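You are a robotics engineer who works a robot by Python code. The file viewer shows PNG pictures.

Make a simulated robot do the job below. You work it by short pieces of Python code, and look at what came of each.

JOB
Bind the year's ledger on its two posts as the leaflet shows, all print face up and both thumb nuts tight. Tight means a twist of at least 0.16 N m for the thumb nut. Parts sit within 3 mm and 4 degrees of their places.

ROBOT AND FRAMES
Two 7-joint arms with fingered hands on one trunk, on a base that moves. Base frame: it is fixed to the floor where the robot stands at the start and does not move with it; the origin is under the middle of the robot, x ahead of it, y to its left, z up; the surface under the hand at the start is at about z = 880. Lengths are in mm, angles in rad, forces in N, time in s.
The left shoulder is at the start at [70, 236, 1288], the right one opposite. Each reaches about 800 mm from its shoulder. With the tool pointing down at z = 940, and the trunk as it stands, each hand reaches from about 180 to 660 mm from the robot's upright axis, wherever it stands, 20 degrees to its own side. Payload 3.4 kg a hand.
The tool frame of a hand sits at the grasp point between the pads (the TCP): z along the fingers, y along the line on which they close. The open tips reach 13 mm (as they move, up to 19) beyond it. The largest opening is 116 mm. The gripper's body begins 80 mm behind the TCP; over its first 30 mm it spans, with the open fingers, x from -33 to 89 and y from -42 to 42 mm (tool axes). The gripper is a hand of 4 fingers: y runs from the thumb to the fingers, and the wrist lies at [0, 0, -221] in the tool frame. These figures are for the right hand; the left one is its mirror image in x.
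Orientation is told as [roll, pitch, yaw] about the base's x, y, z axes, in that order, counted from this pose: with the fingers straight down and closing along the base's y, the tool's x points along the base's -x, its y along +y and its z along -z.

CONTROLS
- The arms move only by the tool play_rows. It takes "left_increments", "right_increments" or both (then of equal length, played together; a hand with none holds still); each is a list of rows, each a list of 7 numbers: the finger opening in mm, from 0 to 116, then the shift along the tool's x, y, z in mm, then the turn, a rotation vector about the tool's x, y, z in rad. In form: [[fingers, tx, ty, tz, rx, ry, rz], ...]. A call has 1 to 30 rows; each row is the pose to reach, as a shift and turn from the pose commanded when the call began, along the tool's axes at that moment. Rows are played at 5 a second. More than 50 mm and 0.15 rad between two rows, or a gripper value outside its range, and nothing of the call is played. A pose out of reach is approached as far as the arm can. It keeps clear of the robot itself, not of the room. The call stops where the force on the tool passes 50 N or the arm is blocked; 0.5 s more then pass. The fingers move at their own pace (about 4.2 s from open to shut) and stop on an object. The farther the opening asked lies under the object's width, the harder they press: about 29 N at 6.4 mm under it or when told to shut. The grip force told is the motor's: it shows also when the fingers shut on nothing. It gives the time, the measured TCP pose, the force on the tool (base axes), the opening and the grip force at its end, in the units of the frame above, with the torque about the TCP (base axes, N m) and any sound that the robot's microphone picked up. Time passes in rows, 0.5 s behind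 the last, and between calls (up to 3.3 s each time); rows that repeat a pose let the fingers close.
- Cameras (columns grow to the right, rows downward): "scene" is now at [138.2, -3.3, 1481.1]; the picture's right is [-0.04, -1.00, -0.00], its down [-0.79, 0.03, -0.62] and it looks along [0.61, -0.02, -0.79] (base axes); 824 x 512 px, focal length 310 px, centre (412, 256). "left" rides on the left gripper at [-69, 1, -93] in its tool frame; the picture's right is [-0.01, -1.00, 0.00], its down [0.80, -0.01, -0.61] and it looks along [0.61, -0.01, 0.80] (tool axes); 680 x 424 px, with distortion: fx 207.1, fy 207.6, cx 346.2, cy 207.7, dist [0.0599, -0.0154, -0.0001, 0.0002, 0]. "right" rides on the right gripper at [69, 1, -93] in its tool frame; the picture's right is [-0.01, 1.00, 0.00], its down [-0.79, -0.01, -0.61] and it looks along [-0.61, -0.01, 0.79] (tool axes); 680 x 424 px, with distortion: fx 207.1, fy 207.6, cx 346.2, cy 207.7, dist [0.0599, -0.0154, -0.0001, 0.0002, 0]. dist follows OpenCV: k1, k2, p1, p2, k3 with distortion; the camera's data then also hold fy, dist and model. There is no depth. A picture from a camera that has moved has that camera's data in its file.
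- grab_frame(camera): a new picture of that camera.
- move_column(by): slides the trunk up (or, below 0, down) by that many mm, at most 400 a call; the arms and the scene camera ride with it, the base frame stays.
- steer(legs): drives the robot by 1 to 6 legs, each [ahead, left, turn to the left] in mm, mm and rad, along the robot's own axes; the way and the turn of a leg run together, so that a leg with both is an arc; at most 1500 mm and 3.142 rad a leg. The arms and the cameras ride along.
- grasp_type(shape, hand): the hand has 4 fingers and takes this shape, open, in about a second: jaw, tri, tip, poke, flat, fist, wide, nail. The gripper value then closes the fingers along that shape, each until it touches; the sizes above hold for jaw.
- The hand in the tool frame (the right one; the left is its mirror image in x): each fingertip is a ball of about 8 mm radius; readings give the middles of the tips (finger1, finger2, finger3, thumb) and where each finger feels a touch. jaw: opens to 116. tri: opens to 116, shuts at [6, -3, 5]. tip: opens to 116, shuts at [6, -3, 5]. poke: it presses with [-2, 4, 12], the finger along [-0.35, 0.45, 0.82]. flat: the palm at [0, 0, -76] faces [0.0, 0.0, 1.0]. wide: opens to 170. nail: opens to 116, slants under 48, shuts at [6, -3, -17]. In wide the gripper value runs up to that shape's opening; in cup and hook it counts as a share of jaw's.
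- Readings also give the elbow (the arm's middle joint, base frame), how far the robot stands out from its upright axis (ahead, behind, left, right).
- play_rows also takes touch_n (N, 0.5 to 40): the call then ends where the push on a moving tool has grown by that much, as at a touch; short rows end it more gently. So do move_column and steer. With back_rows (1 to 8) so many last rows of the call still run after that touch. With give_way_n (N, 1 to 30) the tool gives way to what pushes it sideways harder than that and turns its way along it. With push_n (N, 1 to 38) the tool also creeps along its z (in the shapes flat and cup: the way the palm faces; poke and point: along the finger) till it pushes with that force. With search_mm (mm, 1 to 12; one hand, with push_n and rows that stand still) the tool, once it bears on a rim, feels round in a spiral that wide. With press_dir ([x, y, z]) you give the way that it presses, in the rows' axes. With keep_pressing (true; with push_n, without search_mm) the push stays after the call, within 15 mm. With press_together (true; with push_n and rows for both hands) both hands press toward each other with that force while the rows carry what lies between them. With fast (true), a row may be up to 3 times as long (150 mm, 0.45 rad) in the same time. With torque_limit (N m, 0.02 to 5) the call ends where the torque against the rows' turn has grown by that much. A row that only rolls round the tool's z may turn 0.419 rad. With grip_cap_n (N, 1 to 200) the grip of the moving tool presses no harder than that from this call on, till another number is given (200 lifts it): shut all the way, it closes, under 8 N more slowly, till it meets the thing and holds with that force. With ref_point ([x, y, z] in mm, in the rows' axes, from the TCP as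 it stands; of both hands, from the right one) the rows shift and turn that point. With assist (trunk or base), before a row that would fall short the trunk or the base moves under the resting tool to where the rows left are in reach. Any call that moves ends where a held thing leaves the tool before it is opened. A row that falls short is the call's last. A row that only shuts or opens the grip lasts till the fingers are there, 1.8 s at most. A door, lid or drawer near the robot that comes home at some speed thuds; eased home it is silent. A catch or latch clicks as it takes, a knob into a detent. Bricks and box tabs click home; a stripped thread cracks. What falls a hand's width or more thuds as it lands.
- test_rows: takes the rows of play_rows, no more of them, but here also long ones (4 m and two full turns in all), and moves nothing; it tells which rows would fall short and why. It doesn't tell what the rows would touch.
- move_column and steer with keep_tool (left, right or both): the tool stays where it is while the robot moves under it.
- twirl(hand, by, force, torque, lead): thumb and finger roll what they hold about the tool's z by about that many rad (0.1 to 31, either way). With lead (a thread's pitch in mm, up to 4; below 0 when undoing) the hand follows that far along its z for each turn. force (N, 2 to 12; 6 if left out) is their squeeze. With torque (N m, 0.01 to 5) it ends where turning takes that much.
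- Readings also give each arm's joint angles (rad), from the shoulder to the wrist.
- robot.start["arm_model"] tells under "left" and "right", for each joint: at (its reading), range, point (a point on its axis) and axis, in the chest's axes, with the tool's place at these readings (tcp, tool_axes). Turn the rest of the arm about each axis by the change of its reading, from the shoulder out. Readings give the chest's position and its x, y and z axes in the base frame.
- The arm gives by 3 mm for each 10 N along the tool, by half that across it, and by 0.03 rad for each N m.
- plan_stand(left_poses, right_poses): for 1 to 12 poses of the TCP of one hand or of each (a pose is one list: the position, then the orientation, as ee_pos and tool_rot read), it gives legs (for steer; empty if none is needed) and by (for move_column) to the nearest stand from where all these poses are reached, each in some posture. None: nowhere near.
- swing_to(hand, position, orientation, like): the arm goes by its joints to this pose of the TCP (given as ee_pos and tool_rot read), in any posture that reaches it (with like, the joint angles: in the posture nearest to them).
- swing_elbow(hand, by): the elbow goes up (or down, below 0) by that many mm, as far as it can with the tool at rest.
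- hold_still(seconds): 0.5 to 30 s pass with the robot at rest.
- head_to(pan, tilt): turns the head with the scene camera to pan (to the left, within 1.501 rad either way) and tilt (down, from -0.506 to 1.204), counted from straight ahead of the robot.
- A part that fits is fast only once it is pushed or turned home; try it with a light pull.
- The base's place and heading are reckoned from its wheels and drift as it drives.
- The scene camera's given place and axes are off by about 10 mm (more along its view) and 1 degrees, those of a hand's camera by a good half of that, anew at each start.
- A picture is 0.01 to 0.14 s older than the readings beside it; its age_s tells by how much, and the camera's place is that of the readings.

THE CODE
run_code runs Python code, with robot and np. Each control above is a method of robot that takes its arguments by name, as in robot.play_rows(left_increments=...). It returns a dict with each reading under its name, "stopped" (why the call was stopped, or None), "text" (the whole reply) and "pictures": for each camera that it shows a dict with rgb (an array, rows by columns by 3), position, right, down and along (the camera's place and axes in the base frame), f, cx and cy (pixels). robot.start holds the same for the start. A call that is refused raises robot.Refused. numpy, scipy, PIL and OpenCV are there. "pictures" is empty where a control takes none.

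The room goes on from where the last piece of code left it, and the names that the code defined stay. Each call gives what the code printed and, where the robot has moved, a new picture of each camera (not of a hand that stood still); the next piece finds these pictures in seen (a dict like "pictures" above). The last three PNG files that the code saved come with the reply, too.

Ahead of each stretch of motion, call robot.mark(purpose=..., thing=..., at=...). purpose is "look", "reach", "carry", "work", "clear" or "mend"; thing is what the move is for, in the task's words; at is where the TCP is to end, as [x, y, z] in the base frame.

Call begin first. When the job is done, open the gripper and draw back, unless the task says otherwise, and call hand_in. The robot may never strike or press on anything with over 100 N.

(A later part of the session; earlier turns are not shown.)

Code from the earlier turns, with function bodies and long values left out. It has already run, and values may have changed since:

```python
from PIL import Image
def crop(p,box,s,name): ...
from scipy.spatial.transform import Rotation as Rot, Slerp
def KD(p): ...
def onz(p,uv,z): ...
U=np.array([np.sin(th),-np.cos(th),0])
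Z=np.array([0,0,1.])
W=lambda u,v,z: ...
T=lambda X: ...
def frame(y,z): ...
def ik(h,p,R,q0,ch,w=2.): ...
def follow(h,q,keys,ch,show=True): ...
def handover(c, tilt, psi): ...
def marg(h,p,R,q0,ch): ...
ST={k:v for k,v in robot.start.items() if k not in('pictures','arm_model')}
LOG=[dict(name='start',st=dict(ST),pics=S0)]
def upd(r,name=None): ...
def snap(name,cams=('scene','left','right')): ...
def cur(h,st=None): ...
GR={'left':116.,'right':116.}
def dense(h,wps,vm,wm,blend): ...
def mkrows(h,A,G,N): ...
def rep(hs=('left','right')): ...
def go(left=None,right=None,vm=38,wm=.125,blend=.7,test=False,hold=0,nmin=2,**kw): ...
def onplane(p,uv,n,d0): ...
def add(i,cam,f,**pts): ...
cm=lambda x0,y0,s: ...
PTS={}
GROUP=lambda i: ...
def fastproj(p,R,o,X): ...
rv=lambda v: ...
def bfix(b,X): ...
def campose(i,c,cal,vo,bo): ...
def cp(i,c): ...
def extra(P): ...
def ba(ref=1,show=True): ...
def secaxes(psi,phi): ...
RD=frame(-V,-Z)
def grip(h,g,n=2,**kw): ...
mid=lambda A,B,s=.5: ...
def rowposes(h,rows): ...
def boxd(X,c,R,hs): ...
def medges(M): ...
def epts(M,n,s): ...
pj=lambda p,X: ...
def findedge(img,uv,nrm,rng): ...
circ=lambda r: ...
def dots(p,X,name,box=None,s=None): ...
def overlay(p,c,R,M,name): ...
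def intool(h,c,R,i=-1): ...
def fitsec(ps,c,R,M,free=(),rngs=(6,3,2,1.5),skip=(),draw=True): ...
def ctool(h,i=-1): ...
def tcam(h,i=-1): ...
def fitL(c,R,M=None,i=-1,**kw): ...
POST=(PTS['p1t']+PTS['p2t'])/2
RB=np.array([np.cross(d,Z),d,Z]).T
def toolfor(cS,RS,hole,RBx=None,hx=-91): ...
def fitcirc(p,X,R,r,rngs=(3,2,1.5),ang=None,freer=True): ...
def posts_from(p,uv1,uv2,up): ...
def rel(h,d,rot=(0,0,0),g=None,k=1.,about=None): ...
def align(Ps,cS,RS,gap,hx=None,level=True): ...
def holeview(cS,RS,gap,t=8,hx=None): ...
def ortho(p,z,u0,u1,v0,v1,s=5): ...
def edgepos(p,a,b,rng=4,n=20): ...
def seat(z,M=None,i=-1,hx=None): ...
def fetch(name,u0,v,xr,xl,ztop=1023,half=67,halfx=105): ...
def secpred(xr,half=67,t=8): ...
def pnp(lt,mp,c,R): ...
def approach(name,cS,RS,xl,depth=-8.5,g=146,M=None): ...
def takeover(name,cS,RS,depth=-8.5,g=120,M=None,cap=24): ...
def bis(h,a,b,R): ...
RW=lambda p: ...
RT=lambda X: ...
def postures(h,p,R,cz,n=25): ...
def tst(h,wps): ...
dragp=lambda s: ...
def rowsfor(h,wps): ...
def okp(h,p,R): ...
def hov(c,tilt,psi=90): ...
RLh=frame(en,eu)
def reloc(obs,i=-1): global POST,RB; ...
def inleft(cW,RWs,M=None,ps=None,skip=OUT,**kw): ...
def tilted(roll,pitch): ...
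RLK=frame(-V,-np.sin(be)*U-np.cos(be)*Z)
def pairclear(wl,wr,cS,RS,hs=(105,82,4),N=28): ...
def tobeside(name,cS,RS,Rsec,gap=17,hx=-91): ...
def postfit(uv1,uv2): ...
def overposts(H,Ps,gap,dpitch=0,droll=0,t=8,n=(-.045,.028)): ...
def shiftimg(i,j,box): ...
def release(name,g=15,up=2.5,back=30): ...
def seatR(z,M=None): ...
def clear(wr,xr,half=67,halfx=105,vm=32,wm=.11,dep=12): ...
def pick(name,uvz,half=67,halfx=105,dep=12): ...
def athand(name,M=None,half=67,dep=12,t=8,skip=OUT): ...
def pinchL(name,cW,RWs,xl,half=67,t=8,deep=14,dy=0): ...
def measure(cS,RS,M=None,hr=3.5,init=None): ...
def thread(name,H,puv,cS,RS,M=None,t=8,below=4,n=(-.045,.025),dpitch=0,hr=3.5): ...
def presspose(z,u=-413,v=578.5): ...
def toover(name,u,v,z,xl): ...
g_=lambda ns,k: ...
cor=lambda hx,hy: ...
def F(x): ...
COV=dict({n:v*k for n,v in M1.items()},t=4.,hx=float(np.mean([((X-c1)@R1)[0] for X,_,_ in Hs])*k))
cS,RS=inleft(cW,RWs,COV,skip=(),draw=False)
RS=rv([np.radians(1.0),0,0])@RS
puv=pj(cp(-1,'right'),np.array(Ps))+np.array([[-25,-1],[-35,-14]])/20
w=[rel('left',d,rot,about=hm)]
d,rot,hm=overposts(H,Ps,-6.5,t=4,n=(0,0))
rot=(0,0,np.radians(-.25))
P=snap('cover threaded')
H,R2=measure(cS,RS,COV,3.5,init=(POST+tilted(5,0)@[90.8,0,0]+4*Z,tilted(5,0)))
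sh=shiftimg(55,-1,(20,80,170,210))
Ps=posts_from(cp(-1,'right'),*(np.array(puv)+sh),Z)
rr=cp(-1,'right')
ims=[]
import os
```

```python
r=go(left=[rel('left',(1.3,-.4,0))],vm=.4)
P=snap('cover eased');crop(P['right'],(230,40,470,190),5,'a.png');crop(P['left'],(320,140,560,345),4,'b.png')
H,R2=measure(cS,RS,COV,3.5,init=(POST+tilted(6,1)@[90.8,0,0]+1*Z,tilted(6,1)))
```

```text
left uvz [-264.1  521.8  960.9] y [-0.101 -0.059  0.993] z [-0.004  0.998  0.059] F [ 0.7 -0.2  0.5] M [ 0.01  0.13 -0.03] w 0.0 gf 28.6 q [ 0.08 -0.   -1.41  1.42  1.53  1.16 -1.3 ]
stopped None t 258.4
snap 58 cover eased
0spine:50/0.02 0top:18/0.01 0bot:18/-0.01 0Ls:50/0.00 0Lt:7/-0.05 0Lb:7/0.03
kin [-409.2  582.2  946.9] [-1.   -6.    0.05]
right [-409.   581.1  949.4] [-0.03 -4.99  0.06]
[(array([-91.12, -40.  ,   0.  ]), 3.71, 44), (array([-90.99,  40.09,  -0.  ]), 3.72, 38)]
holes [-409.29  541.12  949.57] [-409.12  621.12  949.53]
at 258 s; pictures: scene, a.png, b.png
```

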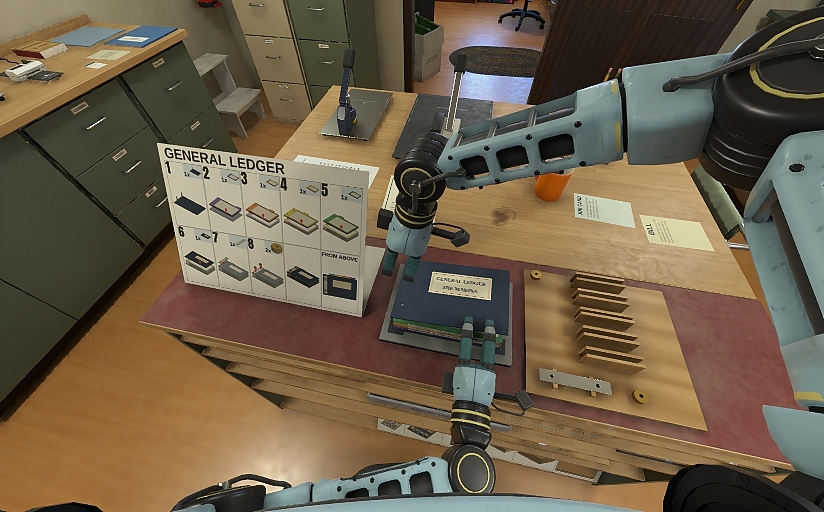

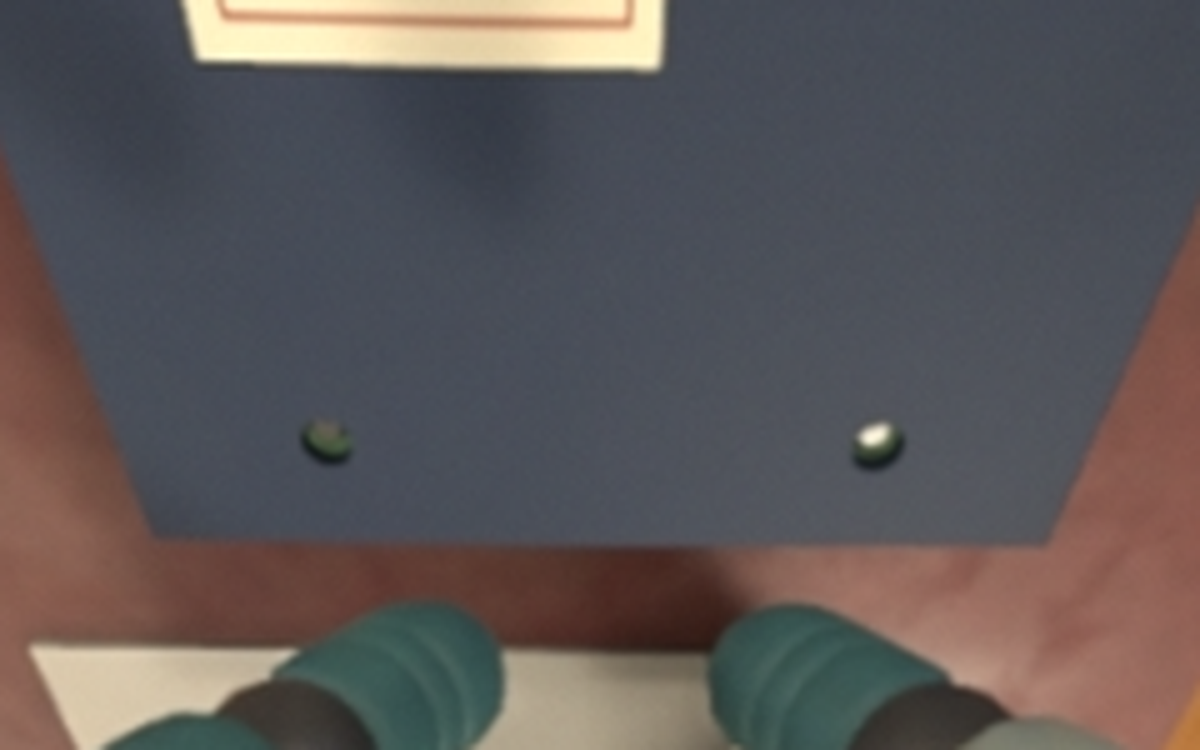

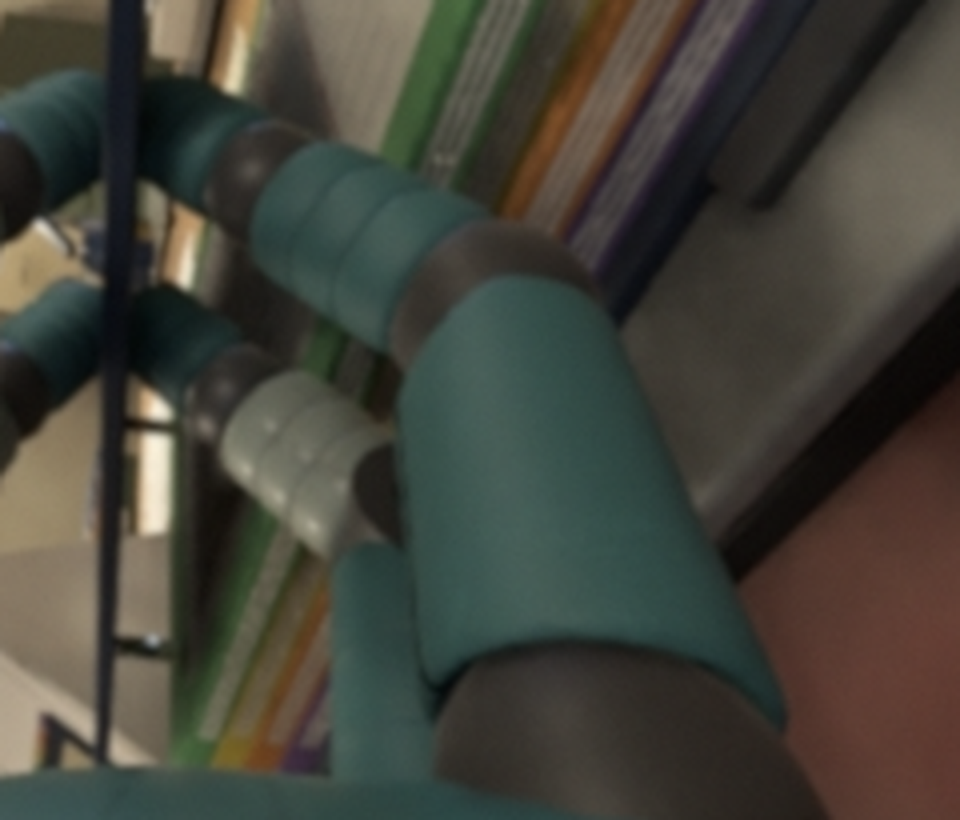

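```python
r=go(left=[rel('left',(1.2,-.3,0))],vm=.4)
P=snap('cover eased 2');crop(P['right'],(230,40,470,190),5,'a.png')
H,R2=measure(cS,RS,COV,3.5,init=(POST+tilted(6,1)@[90.8,0,0]+1*Z,tilted(6,1)))
print([T(x) for x in posts_from(cp(-1,'right'),*(np.array(puv)+shiftimg(55,-1,(20,80,170,210))),Z)])
```

```text
left uvz [-263.5  522.2  959.4] y [-0.107 -0.059  0.993] z [-0.005  0.998  0.059] F [-0.3 -0.3 -0.2] M [-0.06 -0.07 -0.02] w 0.0 gf 29.2 q [ 0.08 -0.01 -1.41  1.42  1.53  1.16 -1.3 ]
stopped None t 259.7
snap 59 cover eased 2
0spine:50/0.02 0top:14/-0.13 0bot:19/0.00 0Ls:50/-0.01 0Lt:6/0.16 0Lb:7/-0.00
kin [-409.2  582.2  946.9] [-1.   -6.    0.05]
right [-407.9  580.2  946.4] [-0.99 -5.83  0.07]
[(array([-90.51, -39.22,   0.  ]), 2.18, 49), (array([-91.53,  39.55,  -0.  ]), 3.13, 30)]
holes [-408.73  540.35  944.83] [-409.67  620.33  943.35]
[array([-408.596,  540.941,  945.596]), array([-408.257,  620.94 ,  945.596])]
at 260 s; pictures: scene, a.png
```

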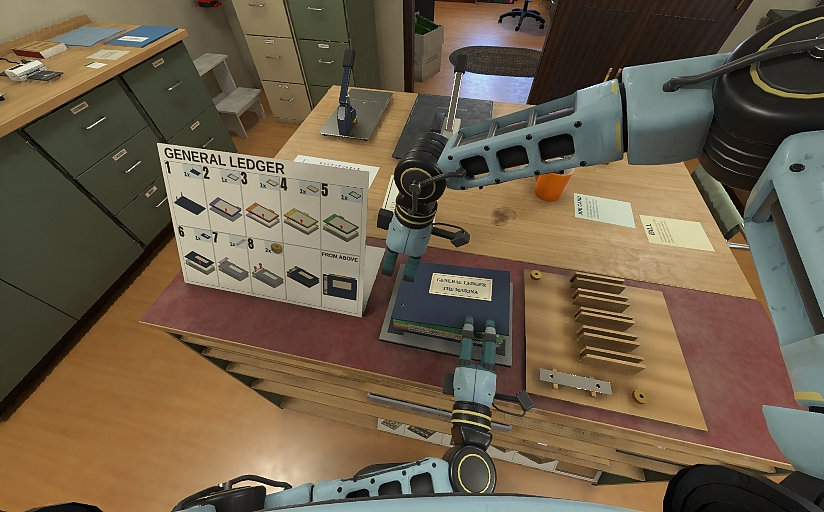

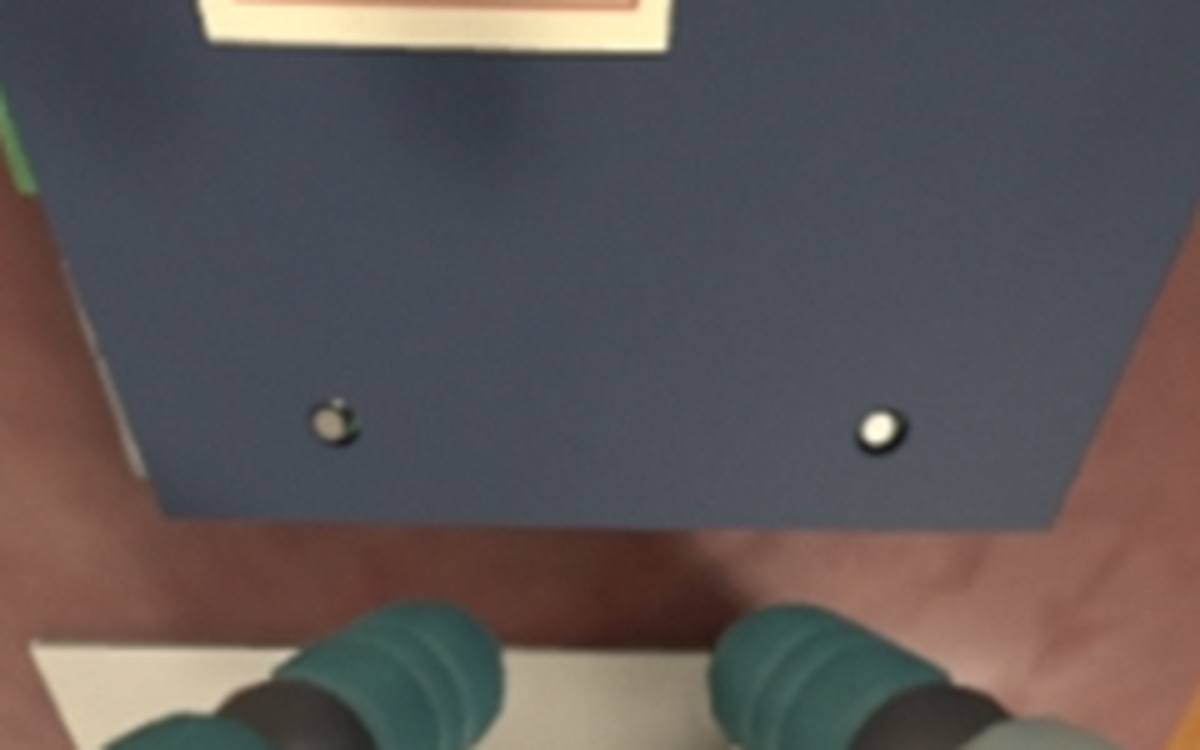

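```python
robot.mark(purpose='work',thing='front cover (press home)',at=list(presspose(937)))
r=go(left=[rel('left',(-.8,.3,0),(0,np.radians(-1.8),0))],right=[(presspose(947,u=-412),RLK,4)],vm=14)
P=snap('cover dipped');crop(P['right'],(230,100,470,220),5,'a.png')
r=go(left=[rel('left',(0,-1.5,4),g=12)],right=[rel('right',(0,0,-7))],vm=1.5,touch_n=8)
P=snap('cover held down');crop(P['right'],(230,100,470,220),5,'c.png');crop(P['left'],(320,0,600,345),3,'b.png')
```

```text
left uvz [-263.9  522.2  959.5] y [-0.142 -0.056  0.988] z [-0.013  0.998  0.055] F [ 0.3  0.8 -0.2] M [-0.03 -0.01 -0.04] w 0.0 gf 28.8 q [ 0.08 -0.01 -1.41  1.42  1.52  1.17 -1.26]
right uvz [-429.3  579.5  962.9] y [ 0.005 -1.     0.001] z [-0.172 -0.002 -0.985] F [0.7 0.1 0.7] M [-0.02  0.    0.01] w 4.6 gf 0.0 q [ 1.83  0.2  -2.22  1.59 -1.26  0.82  1.47]
stopped None t 261.5
snap 60 cover dipped
left uvz [-265.   518.9  965.4] y [-0.14  -0.056  0.989] z [-0.013  0.998  0.055] F [-0.5 -1.6  2.3] M [-0.09  0.06  0.04] w 13.0 gf 0.0 q [ 0.07 -0.   -1.41  1.44  1.53  1.17 -1.28]
right uvz [-430.6  577.8  954.8] y [ 0.005 -1.     0.001] z [-0.172 -0.002 -0.985] F [-0.2  0.5  0.4] M [ 0.03 -0.04  0.  ] w 4.7 gf 0.1 q [ 1.81  0.19 -2.22  1.58 -1.27  0.81  1.47]
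stopped None t 264.4
snap 61 cover held down
at 264 s; pictures: scene, right, left, a.png, c.png, b.png
```

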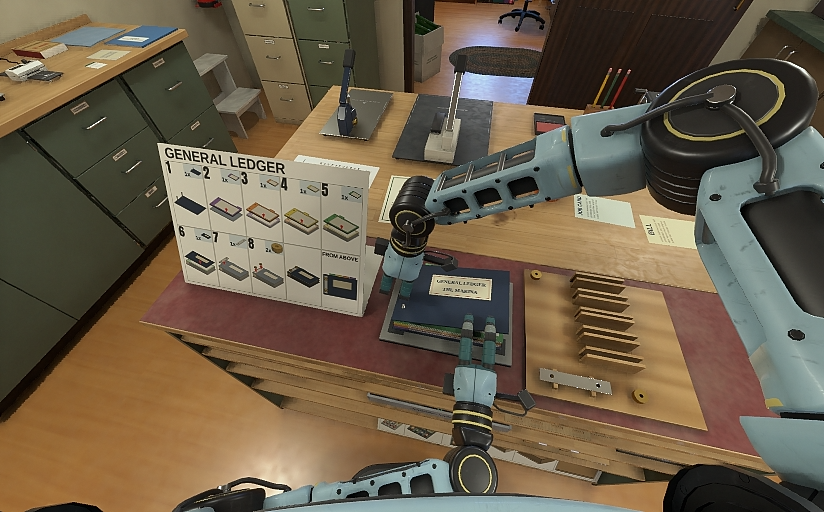

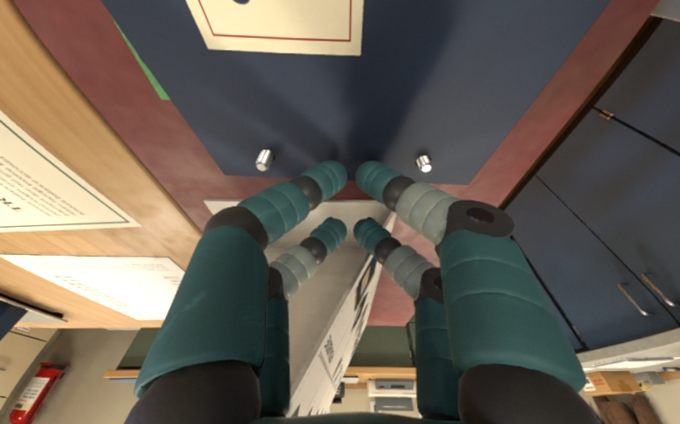

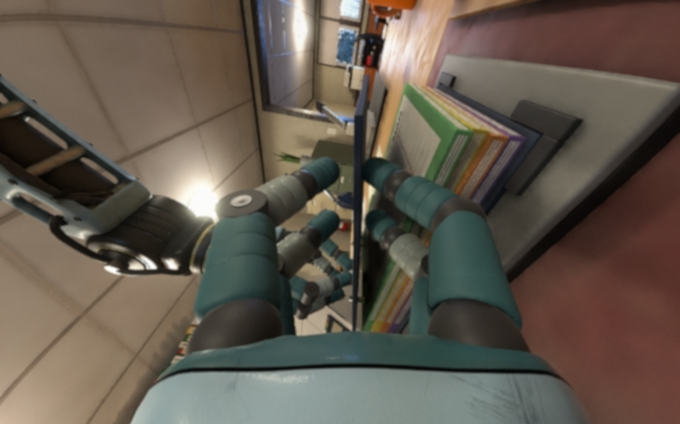

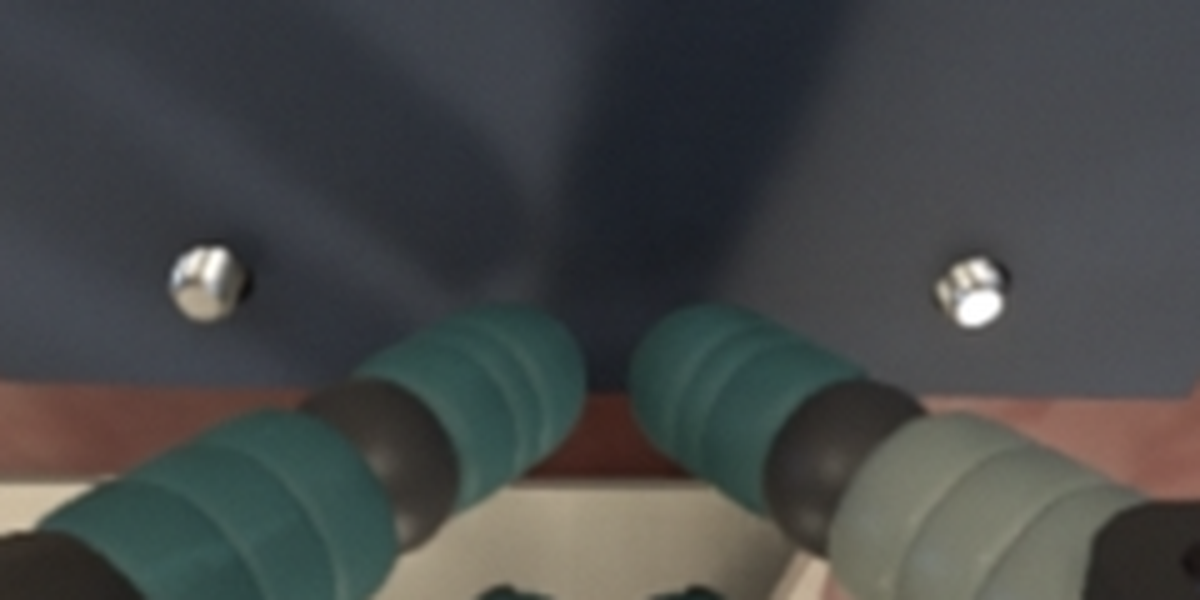

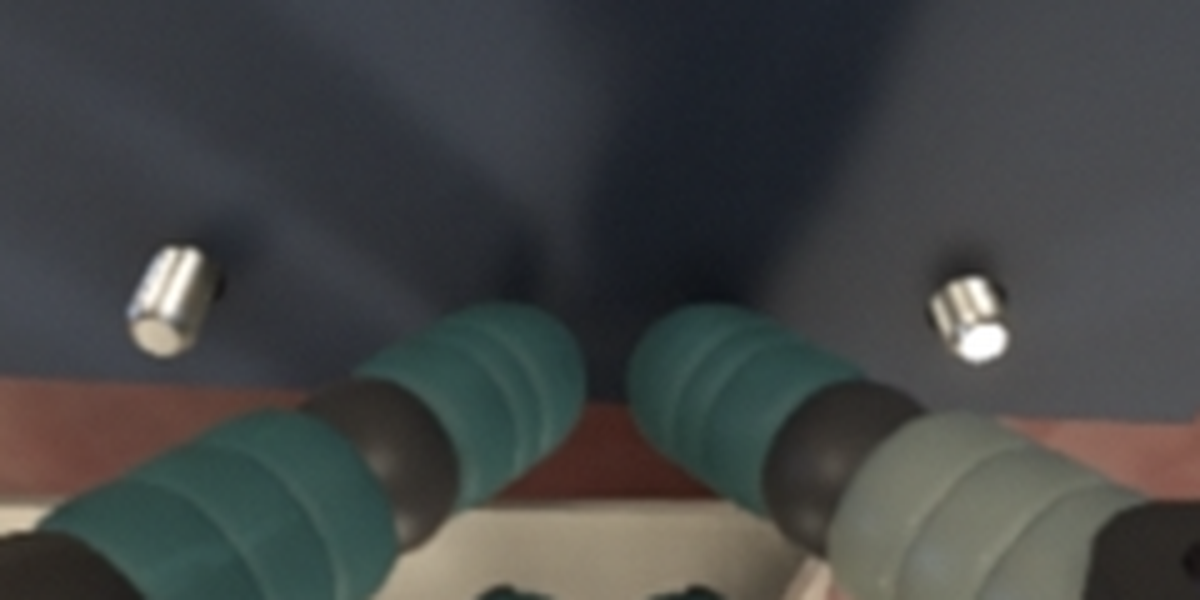

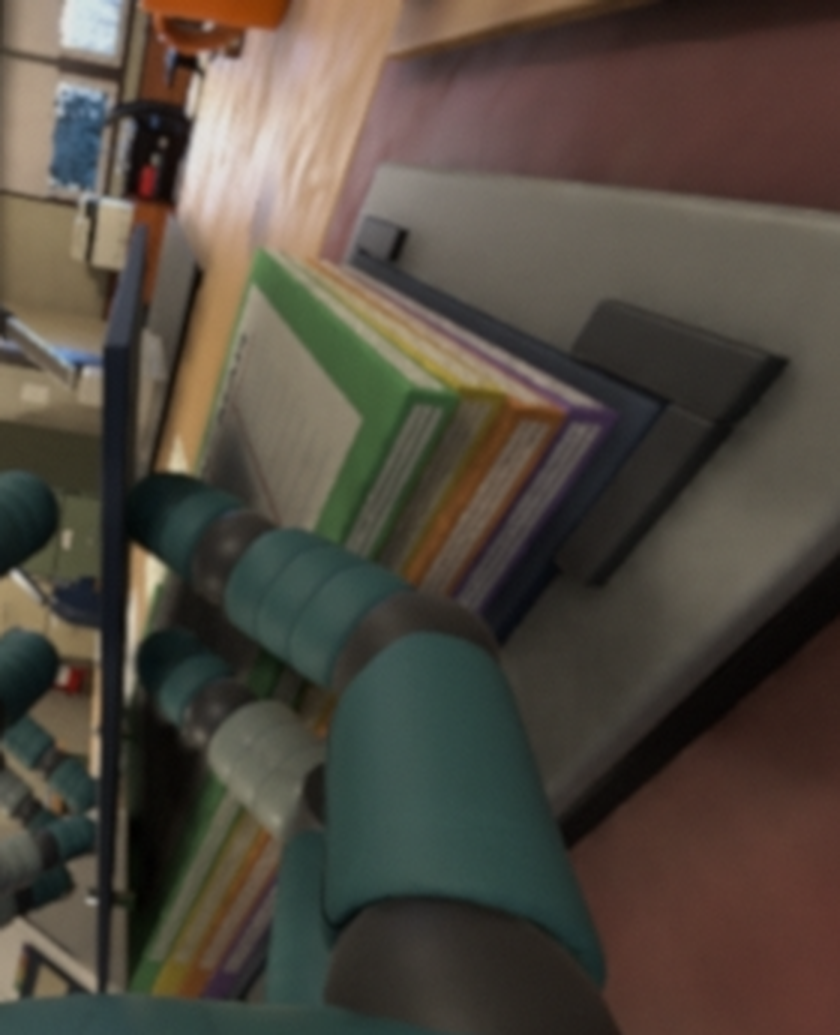

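```python
w=[rel('left',(0,-30,0),g=12)]
robot.mark(purpose='clear',thing='front cover',at=list(w[0][0]))
r=go(left=w,vm=6)
P=snap('cover down');crop(P['left'],(320,0,600,345),3,'b.png')
c,R,_=fitsec([cp(-1,'scene'),cp(-1,'right')],POST*[1,1,0]+932*Z+90.8*RB[:,0],RB,COV,rngs=(4,3,2,1.5),draw=False);print(T(c+R@[-90.8,0,0]),np.degrees(Rot.from_matrix(RB.T@R).as_rotvec()))
crop(LOG[6]['pics']['right'],(0,20,200,130),7,'a.png');crop(LOG[20]['pics']['scene'],(540,20,770,135),6,'c.png')
```

```text
left uvz [-264.2  489.6  963.1] y [-0.142 -0.057  0.988] z [-0.013  0.998  0.056] F [-0.5 -1.2 -0.4] M [ 0.01 -0.05  0.02] w 12.6 gf 0.1 q [ 0.02  0.03 -1.44  1.48  1.48  1.2  -1.29]
stopped None t 266.3
snap 62 cover down
0spine:24/-0.13 0top:28/-0.24 0fore:39/0.20 0Ls:47/-0.23 0Lt:50/0.07 0Lf:46/0.19 0Lb:50/0.10 1spine:25/0.13 1top:14/-0.07 1bot:16/-0.06 1Ls:50/0.05 1Lb:0/-0.67
[-409.289  581.017  932.619] [0.233 0.32  0.988]
at 266 s; pictures: scene, left, b.png, a.png, c.png
```

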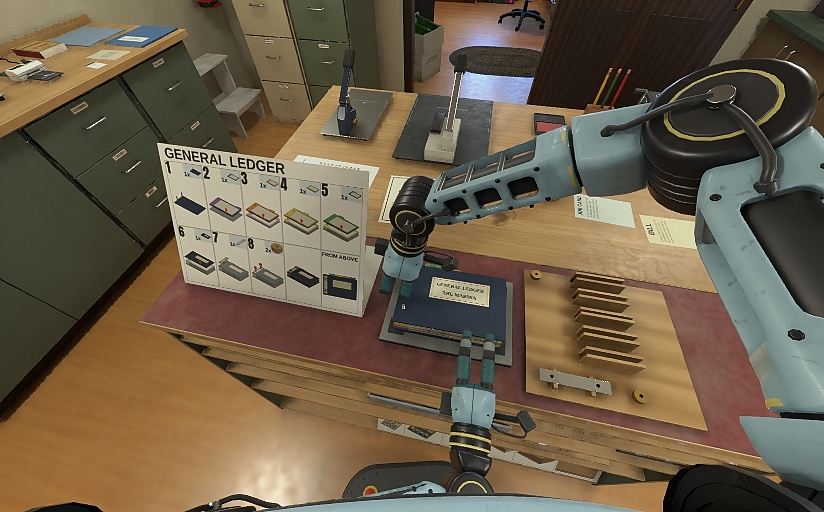

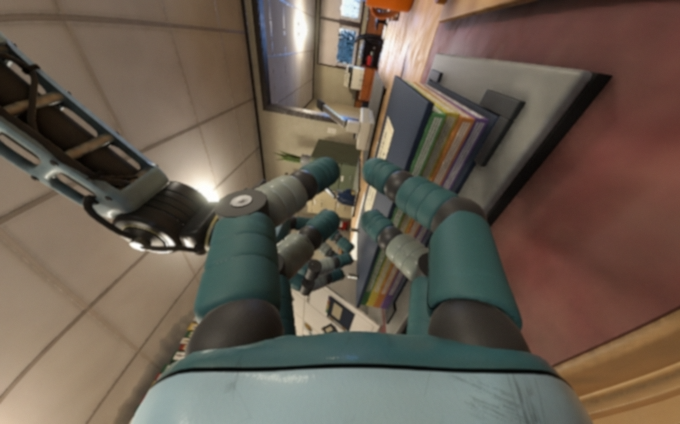

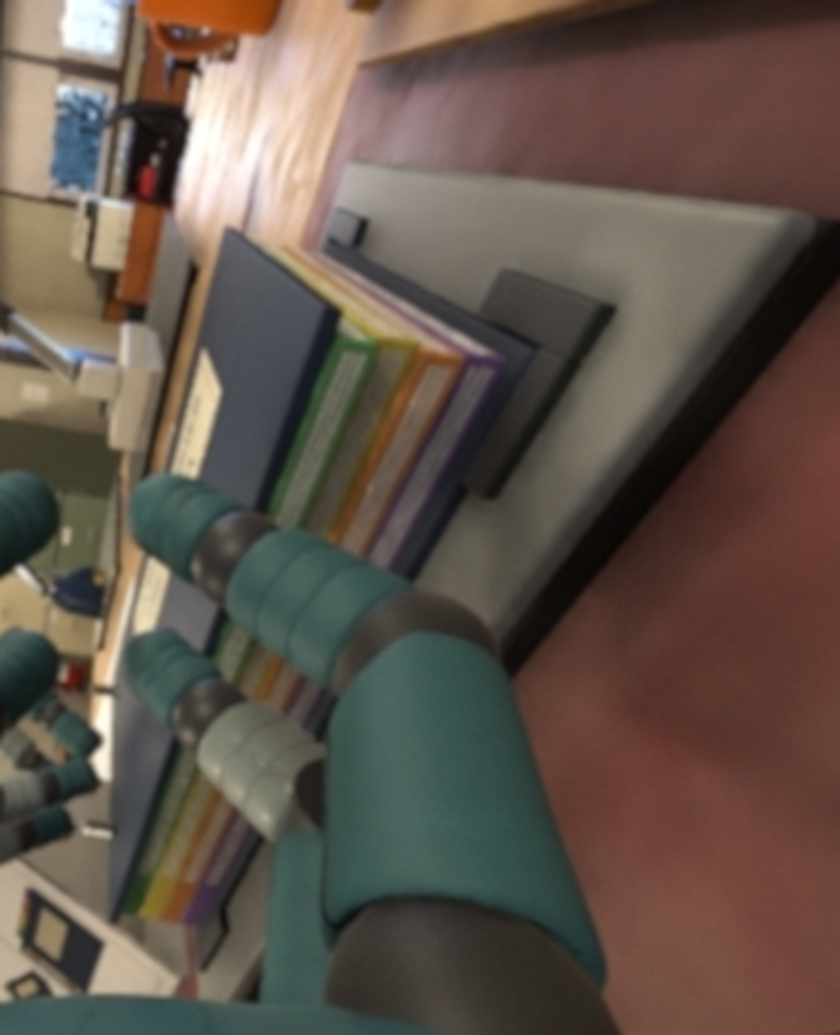

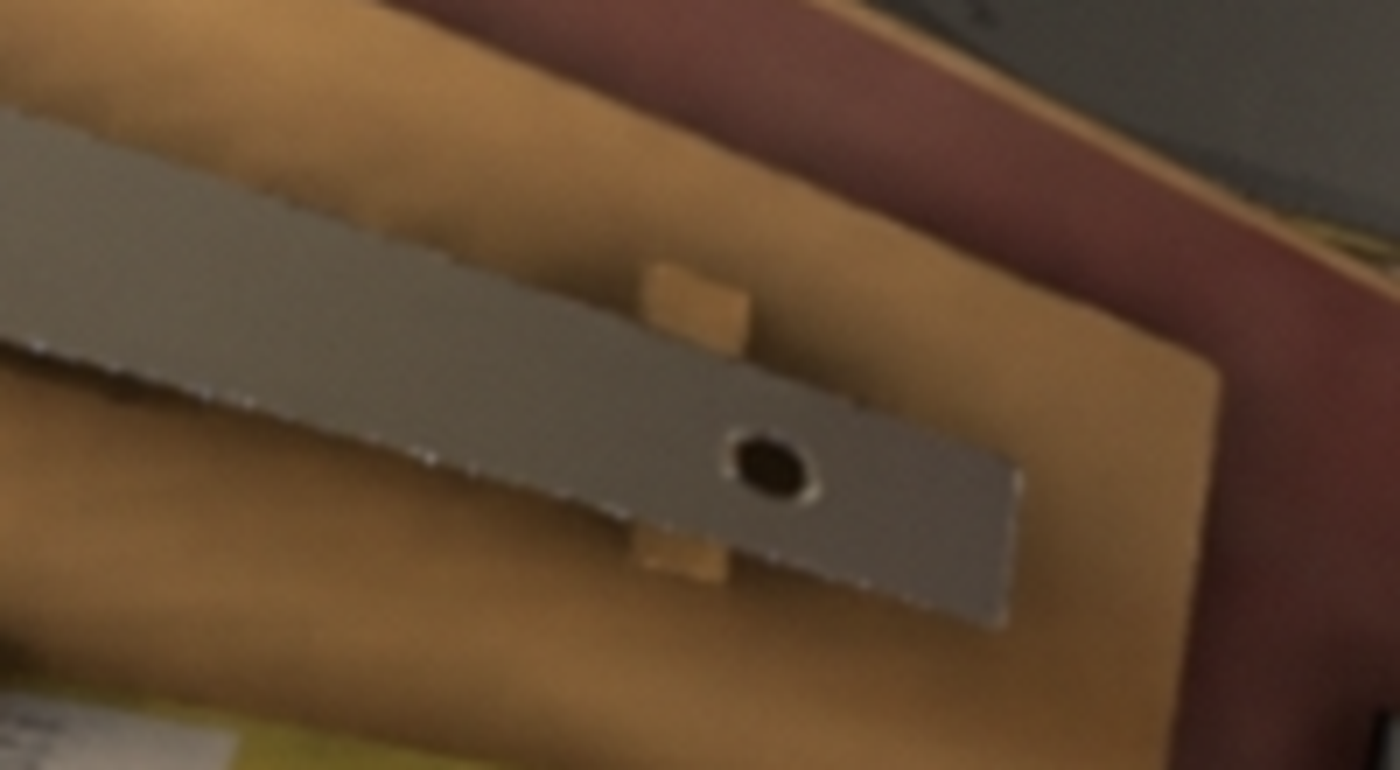

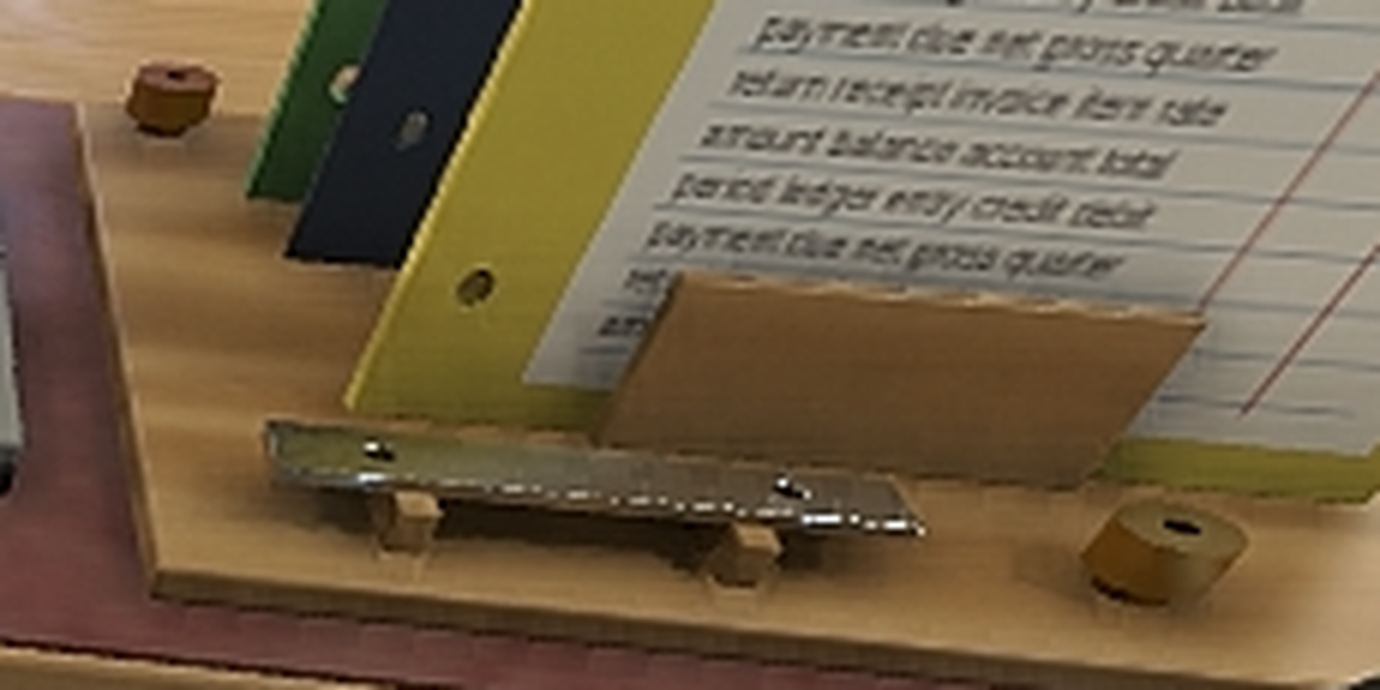

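```python
r6=cp(6,'right');f=cm(0,20,7);h=T(onz(r6,f(771,467),899.7))
for n,xy,z in[('endN',(1019,466),899.7),('endF',(1006,630),899.7),('railNa',(645,265),900),('railNb',(751,292),900),('railFa',(634,566),900),('railFb',(728,584),900),('holeL',(731,452),899.7),('holeR',(810,484),899.7)]:print(n,(T(onz(r6,f(*xy),z))-h).round(1))
print([T(PTS[n]).round(1) for n in('barh1','barh2','nut1','nut2')])
bc=(PTS['barh1']+PTS['barh2'])/2
RBar=frame(-U,-Z)
wl=[rel('left',(-10,-45,10),g=24),(W(-570,425,1100),RLh,24)]
wr=[rel('right',(2,0,35),g=GR['right'],k=.5),(W(-330,590,1030),RD,34,.6),(W(-160,540,1010),RD,34),(bc+75*Z,RD,34),(bc+40*Z,RD,34,.5)]
go(left=wl,right=wr,test=True)
print(tst('right',[w[:3] for w in wr]+[(bc+4*Z,RD,34),(bc+80*Z,RD,0),(POST+40*Z,RBar,0),(POST,RBar,0)]))
```

```text
endN [-21.5 -10.5   0. ]
endF [-22.   11.2   0. ]
railNa [ 10.9 -17.7   0.3]
railNb [  2.7 -19.1   0.3]
railFa [10.3 16.5  0.3]
railFb [ 2.8 15.5  0.3]
holeL [ 3.3 -0.2  0. ]
holeR [-3.3  0.5  0. ]
[array([-118.8,  478.9,  899.7]), array([-38.9, 478.7, 899.7]), array([ 32.1, 475.8, 900.7]), array([-138.2,  704.6,  900.8])]
19 rows; every row is in reach
left fingertips at the last pose, as now bent (base frame): [[531.0, 441.0, 1102.0], [562.0, 441.0, 1124.0], [579.0, 441.0, 1100.0], [548.0, 441.0, 1079.0]]
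right fingertips at the last pose, as now bent (base frame): [[468.0, -58.0, 936.0], [478.0, -21.0, 935.0], [497.0, -26.0, 935.0], [487.0, -63.0, 936.0]]
right hand would fall short: row 7 (row 7: joint 4 at its end (1 is at the shoulder); short by 5.0 mm and 0.0 rad; another posture of the arm reaches the last pose; with assist the robot looks for a place from which the rows are in reach)
at 266 s; pictures: scene
```

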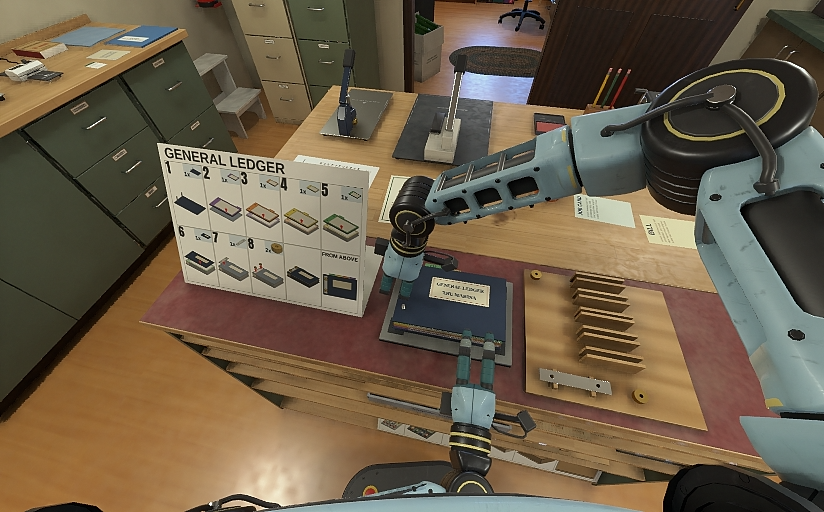

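```python
wr=[rel('right',(2,0,35),g=GR['right'],k=.5),(W(-330,590,1030),RD,30,.6),(W(-170,540,1000),RD,30),(bc+62*Z-10*U,RD,30),(bc+42*Z-10*U,RD,30,.5)]
robot.mark(purpose='reach',thing='clamp bar',at=list(bc+4*Z))
r=go(left=wl,right=wr);print(T(ST['right_elbow']))
P=snap('over bar');crop(P['right'],(230,20,450,260),5,'a.png')
```

```text
left uvz [-572.4  425.9 1101.8] y [ 0.149 -0.557  0.817] z [ 0.967  0.255 -0.002] F [-0.6  0.4 -0.1] M [-0.01  0.02  0.  ] w 23.7 gf 0.0 q [ 0.99  1.49 -1.58  1.94 -0.    1.12  0.37]
right uvz [-90.5 476.7 943.7] y [-0.002 -1.    -0.001] z [ 0.     0.001 -1.   ] F [ 0.1 -0.4  0. ] M [ 0.   -0.02  0.01] w 30.3 gf 0.2 q [ 1.7   1.61 -2.24  2.46 -2.01  1.25  1.19]
stopped None t 270.5
[ 165.117  344.486 1270.6  ]
snap 63 over bar
at 270 s; pictures: scene, right, left, a.png
```

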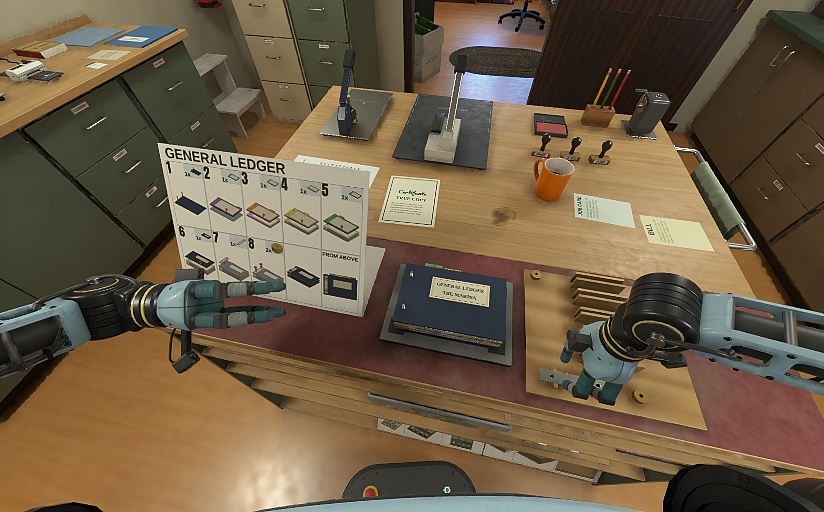

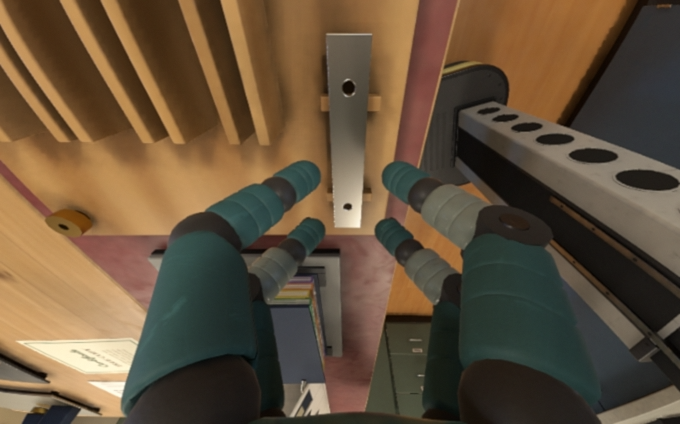

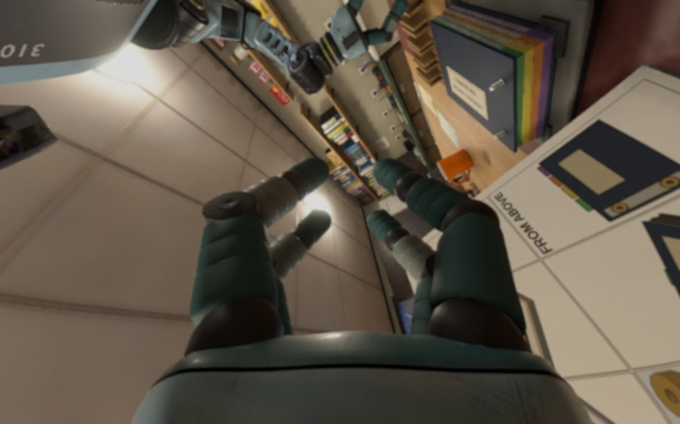

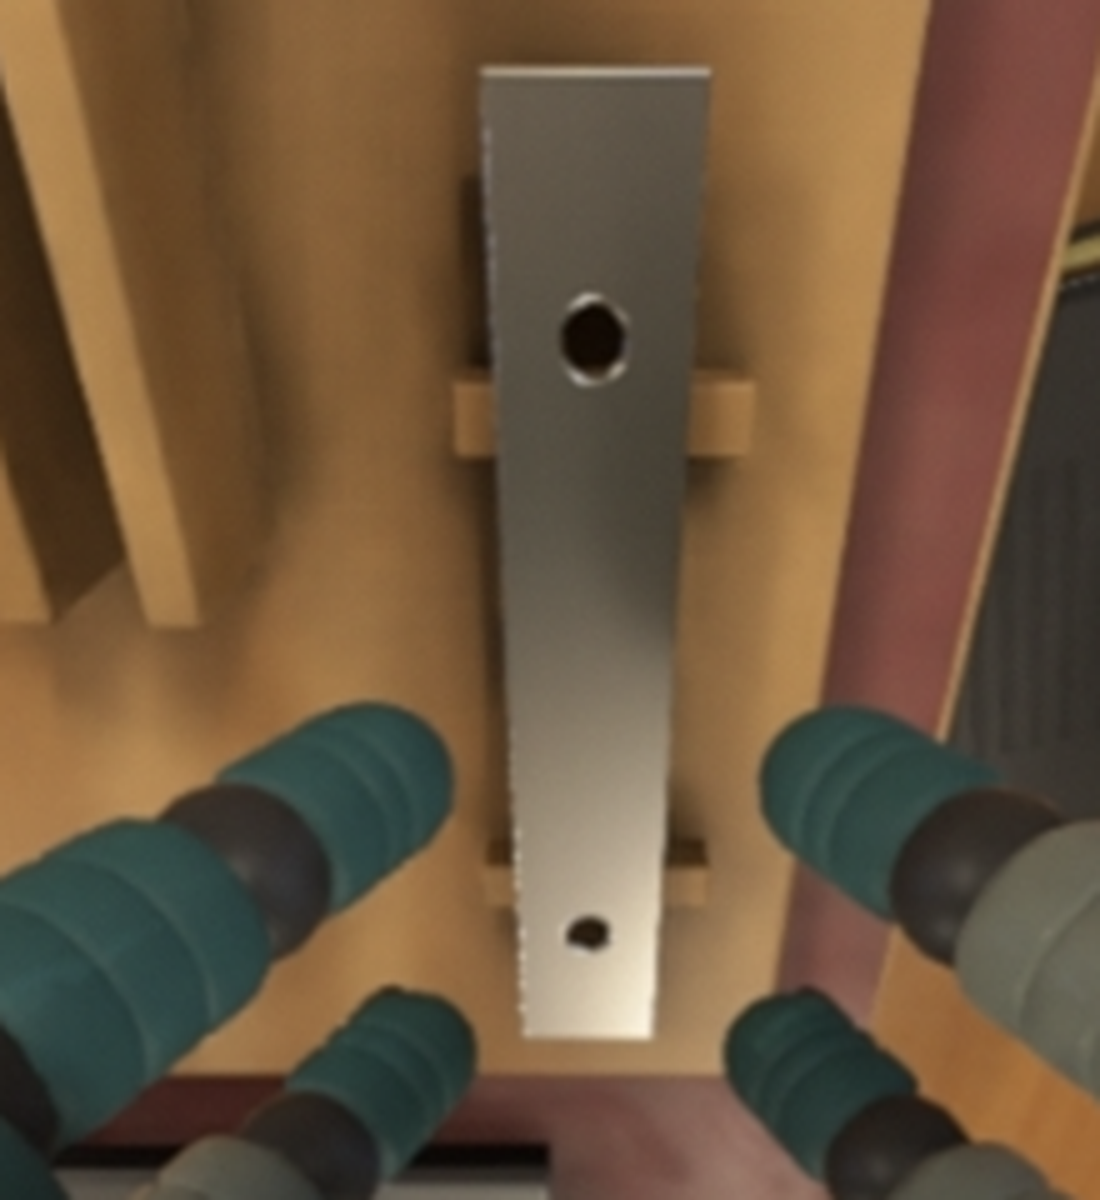

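```python
import inspect
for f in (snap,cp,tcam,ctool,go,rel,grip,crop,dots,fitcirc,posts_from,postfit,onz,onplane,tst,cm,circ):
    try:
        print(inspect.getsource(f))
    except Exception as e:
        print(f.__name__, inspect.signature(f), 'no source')
pics=snap('over bar 2')
from PIL import Image
for c in ('scene','right','left'):
    im=Image.fromarray(np.asarray(cp(-1,c)['rgb']).astype(np.uint8)); im=im.resize((im.width*2,im.height*2),Image.LANCZOS); im.save(f'/tmp/{c}.png')
rep()
print(ST.keys())
```

```text
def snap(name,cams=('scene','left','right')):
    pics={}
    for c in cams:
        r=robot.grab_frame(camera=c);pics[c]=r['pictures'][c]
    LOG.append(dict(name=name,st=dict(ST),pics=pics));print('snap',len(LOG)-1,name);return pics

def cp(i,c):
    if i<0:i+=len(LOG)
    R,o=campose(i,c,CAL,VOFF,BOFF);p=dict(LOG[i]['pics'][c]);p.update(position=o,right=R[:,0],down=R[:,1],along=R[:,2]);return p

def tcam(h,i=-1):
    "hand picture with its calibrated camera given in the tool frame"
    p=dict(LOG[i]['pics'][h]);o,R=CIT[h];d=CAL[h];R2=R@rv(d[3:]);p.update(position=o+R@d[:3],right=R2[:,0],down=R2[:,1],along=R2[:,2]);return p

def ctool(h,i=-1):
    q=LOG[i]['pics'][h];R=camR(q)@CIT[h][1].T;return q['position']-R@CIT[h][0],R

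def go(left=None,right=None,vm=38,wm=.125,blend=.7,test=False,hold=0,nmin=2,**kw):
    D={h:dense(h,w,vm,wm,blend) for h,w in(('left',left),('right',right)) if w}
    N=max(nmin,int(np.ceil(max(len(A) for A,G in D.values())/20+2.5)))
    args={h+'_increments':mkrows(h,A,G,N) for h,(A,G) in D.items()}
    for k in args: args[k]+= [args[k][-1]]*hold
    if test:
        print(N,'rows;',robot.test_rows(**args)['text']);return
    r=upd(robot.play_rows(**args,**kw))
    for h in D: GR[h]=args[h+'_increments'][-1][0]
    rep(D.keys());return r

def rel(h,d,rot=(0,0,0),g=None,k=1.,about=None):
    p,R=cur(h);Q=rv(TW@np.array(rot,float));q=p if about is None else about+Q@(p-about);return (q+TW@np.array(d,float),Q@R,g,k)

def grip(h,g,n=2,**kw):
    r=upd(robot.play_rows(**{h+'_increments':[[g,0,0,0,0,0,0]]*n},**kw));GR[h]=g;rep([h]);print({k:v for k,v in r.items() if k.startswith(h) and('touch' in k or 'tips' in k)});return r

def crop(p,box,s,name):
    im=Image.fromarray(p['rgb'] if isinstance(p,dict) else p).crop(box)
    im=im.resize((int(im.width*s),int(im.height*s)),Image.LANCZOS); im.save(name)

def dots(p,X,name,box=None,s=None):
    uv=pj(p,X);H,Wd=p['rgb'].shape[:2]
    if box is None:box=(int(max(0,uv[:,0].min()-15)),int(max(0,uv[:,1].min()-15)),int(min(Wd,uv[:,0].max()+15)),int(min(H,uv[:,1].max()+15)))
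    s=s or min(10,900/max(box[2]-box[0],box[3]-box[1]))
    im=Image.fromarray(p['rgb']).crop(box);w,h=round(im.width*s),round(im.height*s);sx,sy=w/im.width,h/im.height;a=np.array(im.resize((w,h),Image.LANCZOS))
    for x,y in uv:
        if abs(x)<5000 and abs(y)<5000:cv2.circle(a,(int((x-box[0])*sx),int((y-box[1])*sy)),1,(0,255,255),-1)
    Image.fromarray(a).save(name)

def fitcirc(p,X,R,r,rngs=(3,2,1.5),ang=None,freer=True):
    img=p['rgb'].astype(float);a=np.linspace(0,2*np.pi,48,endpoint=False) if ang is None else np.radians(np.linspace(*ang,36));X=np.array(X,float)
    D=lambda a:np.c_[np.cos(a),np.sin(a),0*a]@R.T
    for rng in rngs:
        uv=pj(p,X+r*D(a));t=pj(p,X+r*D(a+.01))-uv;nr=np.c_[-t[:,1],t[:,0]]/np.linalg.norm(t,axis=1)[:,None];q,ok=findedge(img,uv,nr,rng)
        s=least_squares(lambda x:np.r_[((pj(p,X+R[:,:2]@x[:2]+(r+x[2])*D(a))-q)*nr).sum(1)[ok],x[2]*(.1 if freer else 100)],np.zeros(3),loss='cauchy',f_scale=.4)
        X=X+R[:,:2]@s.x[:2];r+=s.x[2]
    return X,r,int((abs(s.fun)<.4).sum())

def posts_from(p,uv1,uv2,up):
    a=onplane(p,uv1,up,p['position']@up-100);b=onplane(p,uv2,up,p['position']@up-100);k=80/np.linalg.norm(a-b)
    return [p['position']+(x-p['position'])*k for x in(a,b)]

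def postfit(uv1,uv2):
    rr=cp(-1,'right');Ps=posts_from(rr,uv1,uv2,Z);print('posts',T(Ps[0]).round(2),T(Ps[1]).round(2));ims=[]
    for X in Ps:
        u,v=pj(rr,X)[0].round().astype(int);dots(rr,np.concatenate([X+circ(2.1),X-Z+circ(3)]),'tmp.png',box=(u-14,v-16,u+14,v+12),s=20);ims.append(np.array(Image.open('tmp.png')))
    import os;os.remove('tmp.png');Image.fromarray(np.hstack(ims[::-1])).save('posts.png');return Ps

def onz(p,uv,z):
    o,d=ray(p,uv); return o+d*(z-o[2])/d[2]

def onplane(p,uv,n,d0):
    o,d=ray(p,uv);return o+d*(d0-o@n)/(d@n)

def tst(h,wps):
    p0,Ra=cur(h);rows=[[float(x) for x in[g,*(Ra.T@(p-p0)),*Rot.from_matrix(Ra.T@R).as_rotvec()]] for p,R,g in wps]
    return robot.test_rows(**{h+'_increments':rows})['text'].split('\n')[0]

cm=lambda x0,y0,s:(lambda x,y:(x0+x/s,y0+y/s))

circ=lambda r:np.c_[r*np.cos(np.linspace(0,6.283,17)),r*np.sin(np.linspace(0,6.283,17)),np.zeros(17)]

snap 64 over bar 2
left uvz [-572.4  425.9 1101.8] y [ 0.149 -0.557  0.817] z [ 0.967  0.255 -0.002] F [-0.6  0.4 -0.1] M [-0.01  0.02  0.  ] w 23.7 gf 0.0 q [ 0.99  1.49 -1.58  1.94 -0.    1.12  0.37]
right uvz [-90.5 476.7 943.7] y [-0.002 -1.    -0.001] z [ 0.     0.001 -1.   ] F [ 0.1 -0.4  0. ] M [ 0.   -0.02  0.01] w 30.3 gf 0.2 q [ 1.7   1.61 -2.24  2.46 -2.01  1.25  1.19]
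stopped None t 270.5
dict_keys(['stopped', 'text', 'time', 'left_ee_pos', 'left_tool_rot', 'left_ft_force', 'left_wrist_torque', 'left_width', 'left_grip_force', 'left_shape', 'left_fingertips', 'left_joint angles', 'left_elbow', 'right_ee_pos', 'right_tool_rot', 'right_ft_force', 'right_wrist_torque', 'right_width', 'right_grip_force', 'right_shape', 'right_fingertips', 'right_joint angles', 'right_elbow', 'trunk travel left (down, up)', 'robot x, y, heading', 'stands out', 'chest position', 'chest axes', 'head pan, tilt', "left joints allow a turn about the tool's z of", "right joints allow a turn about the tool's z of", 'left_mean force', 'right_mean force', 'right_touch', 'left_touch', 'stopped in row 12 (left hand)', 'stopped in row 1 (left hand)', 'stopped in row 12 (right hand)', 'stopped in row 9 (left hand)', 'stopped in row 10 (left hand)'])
at 270 s; pictures: scene.png, right.png, left.png
```

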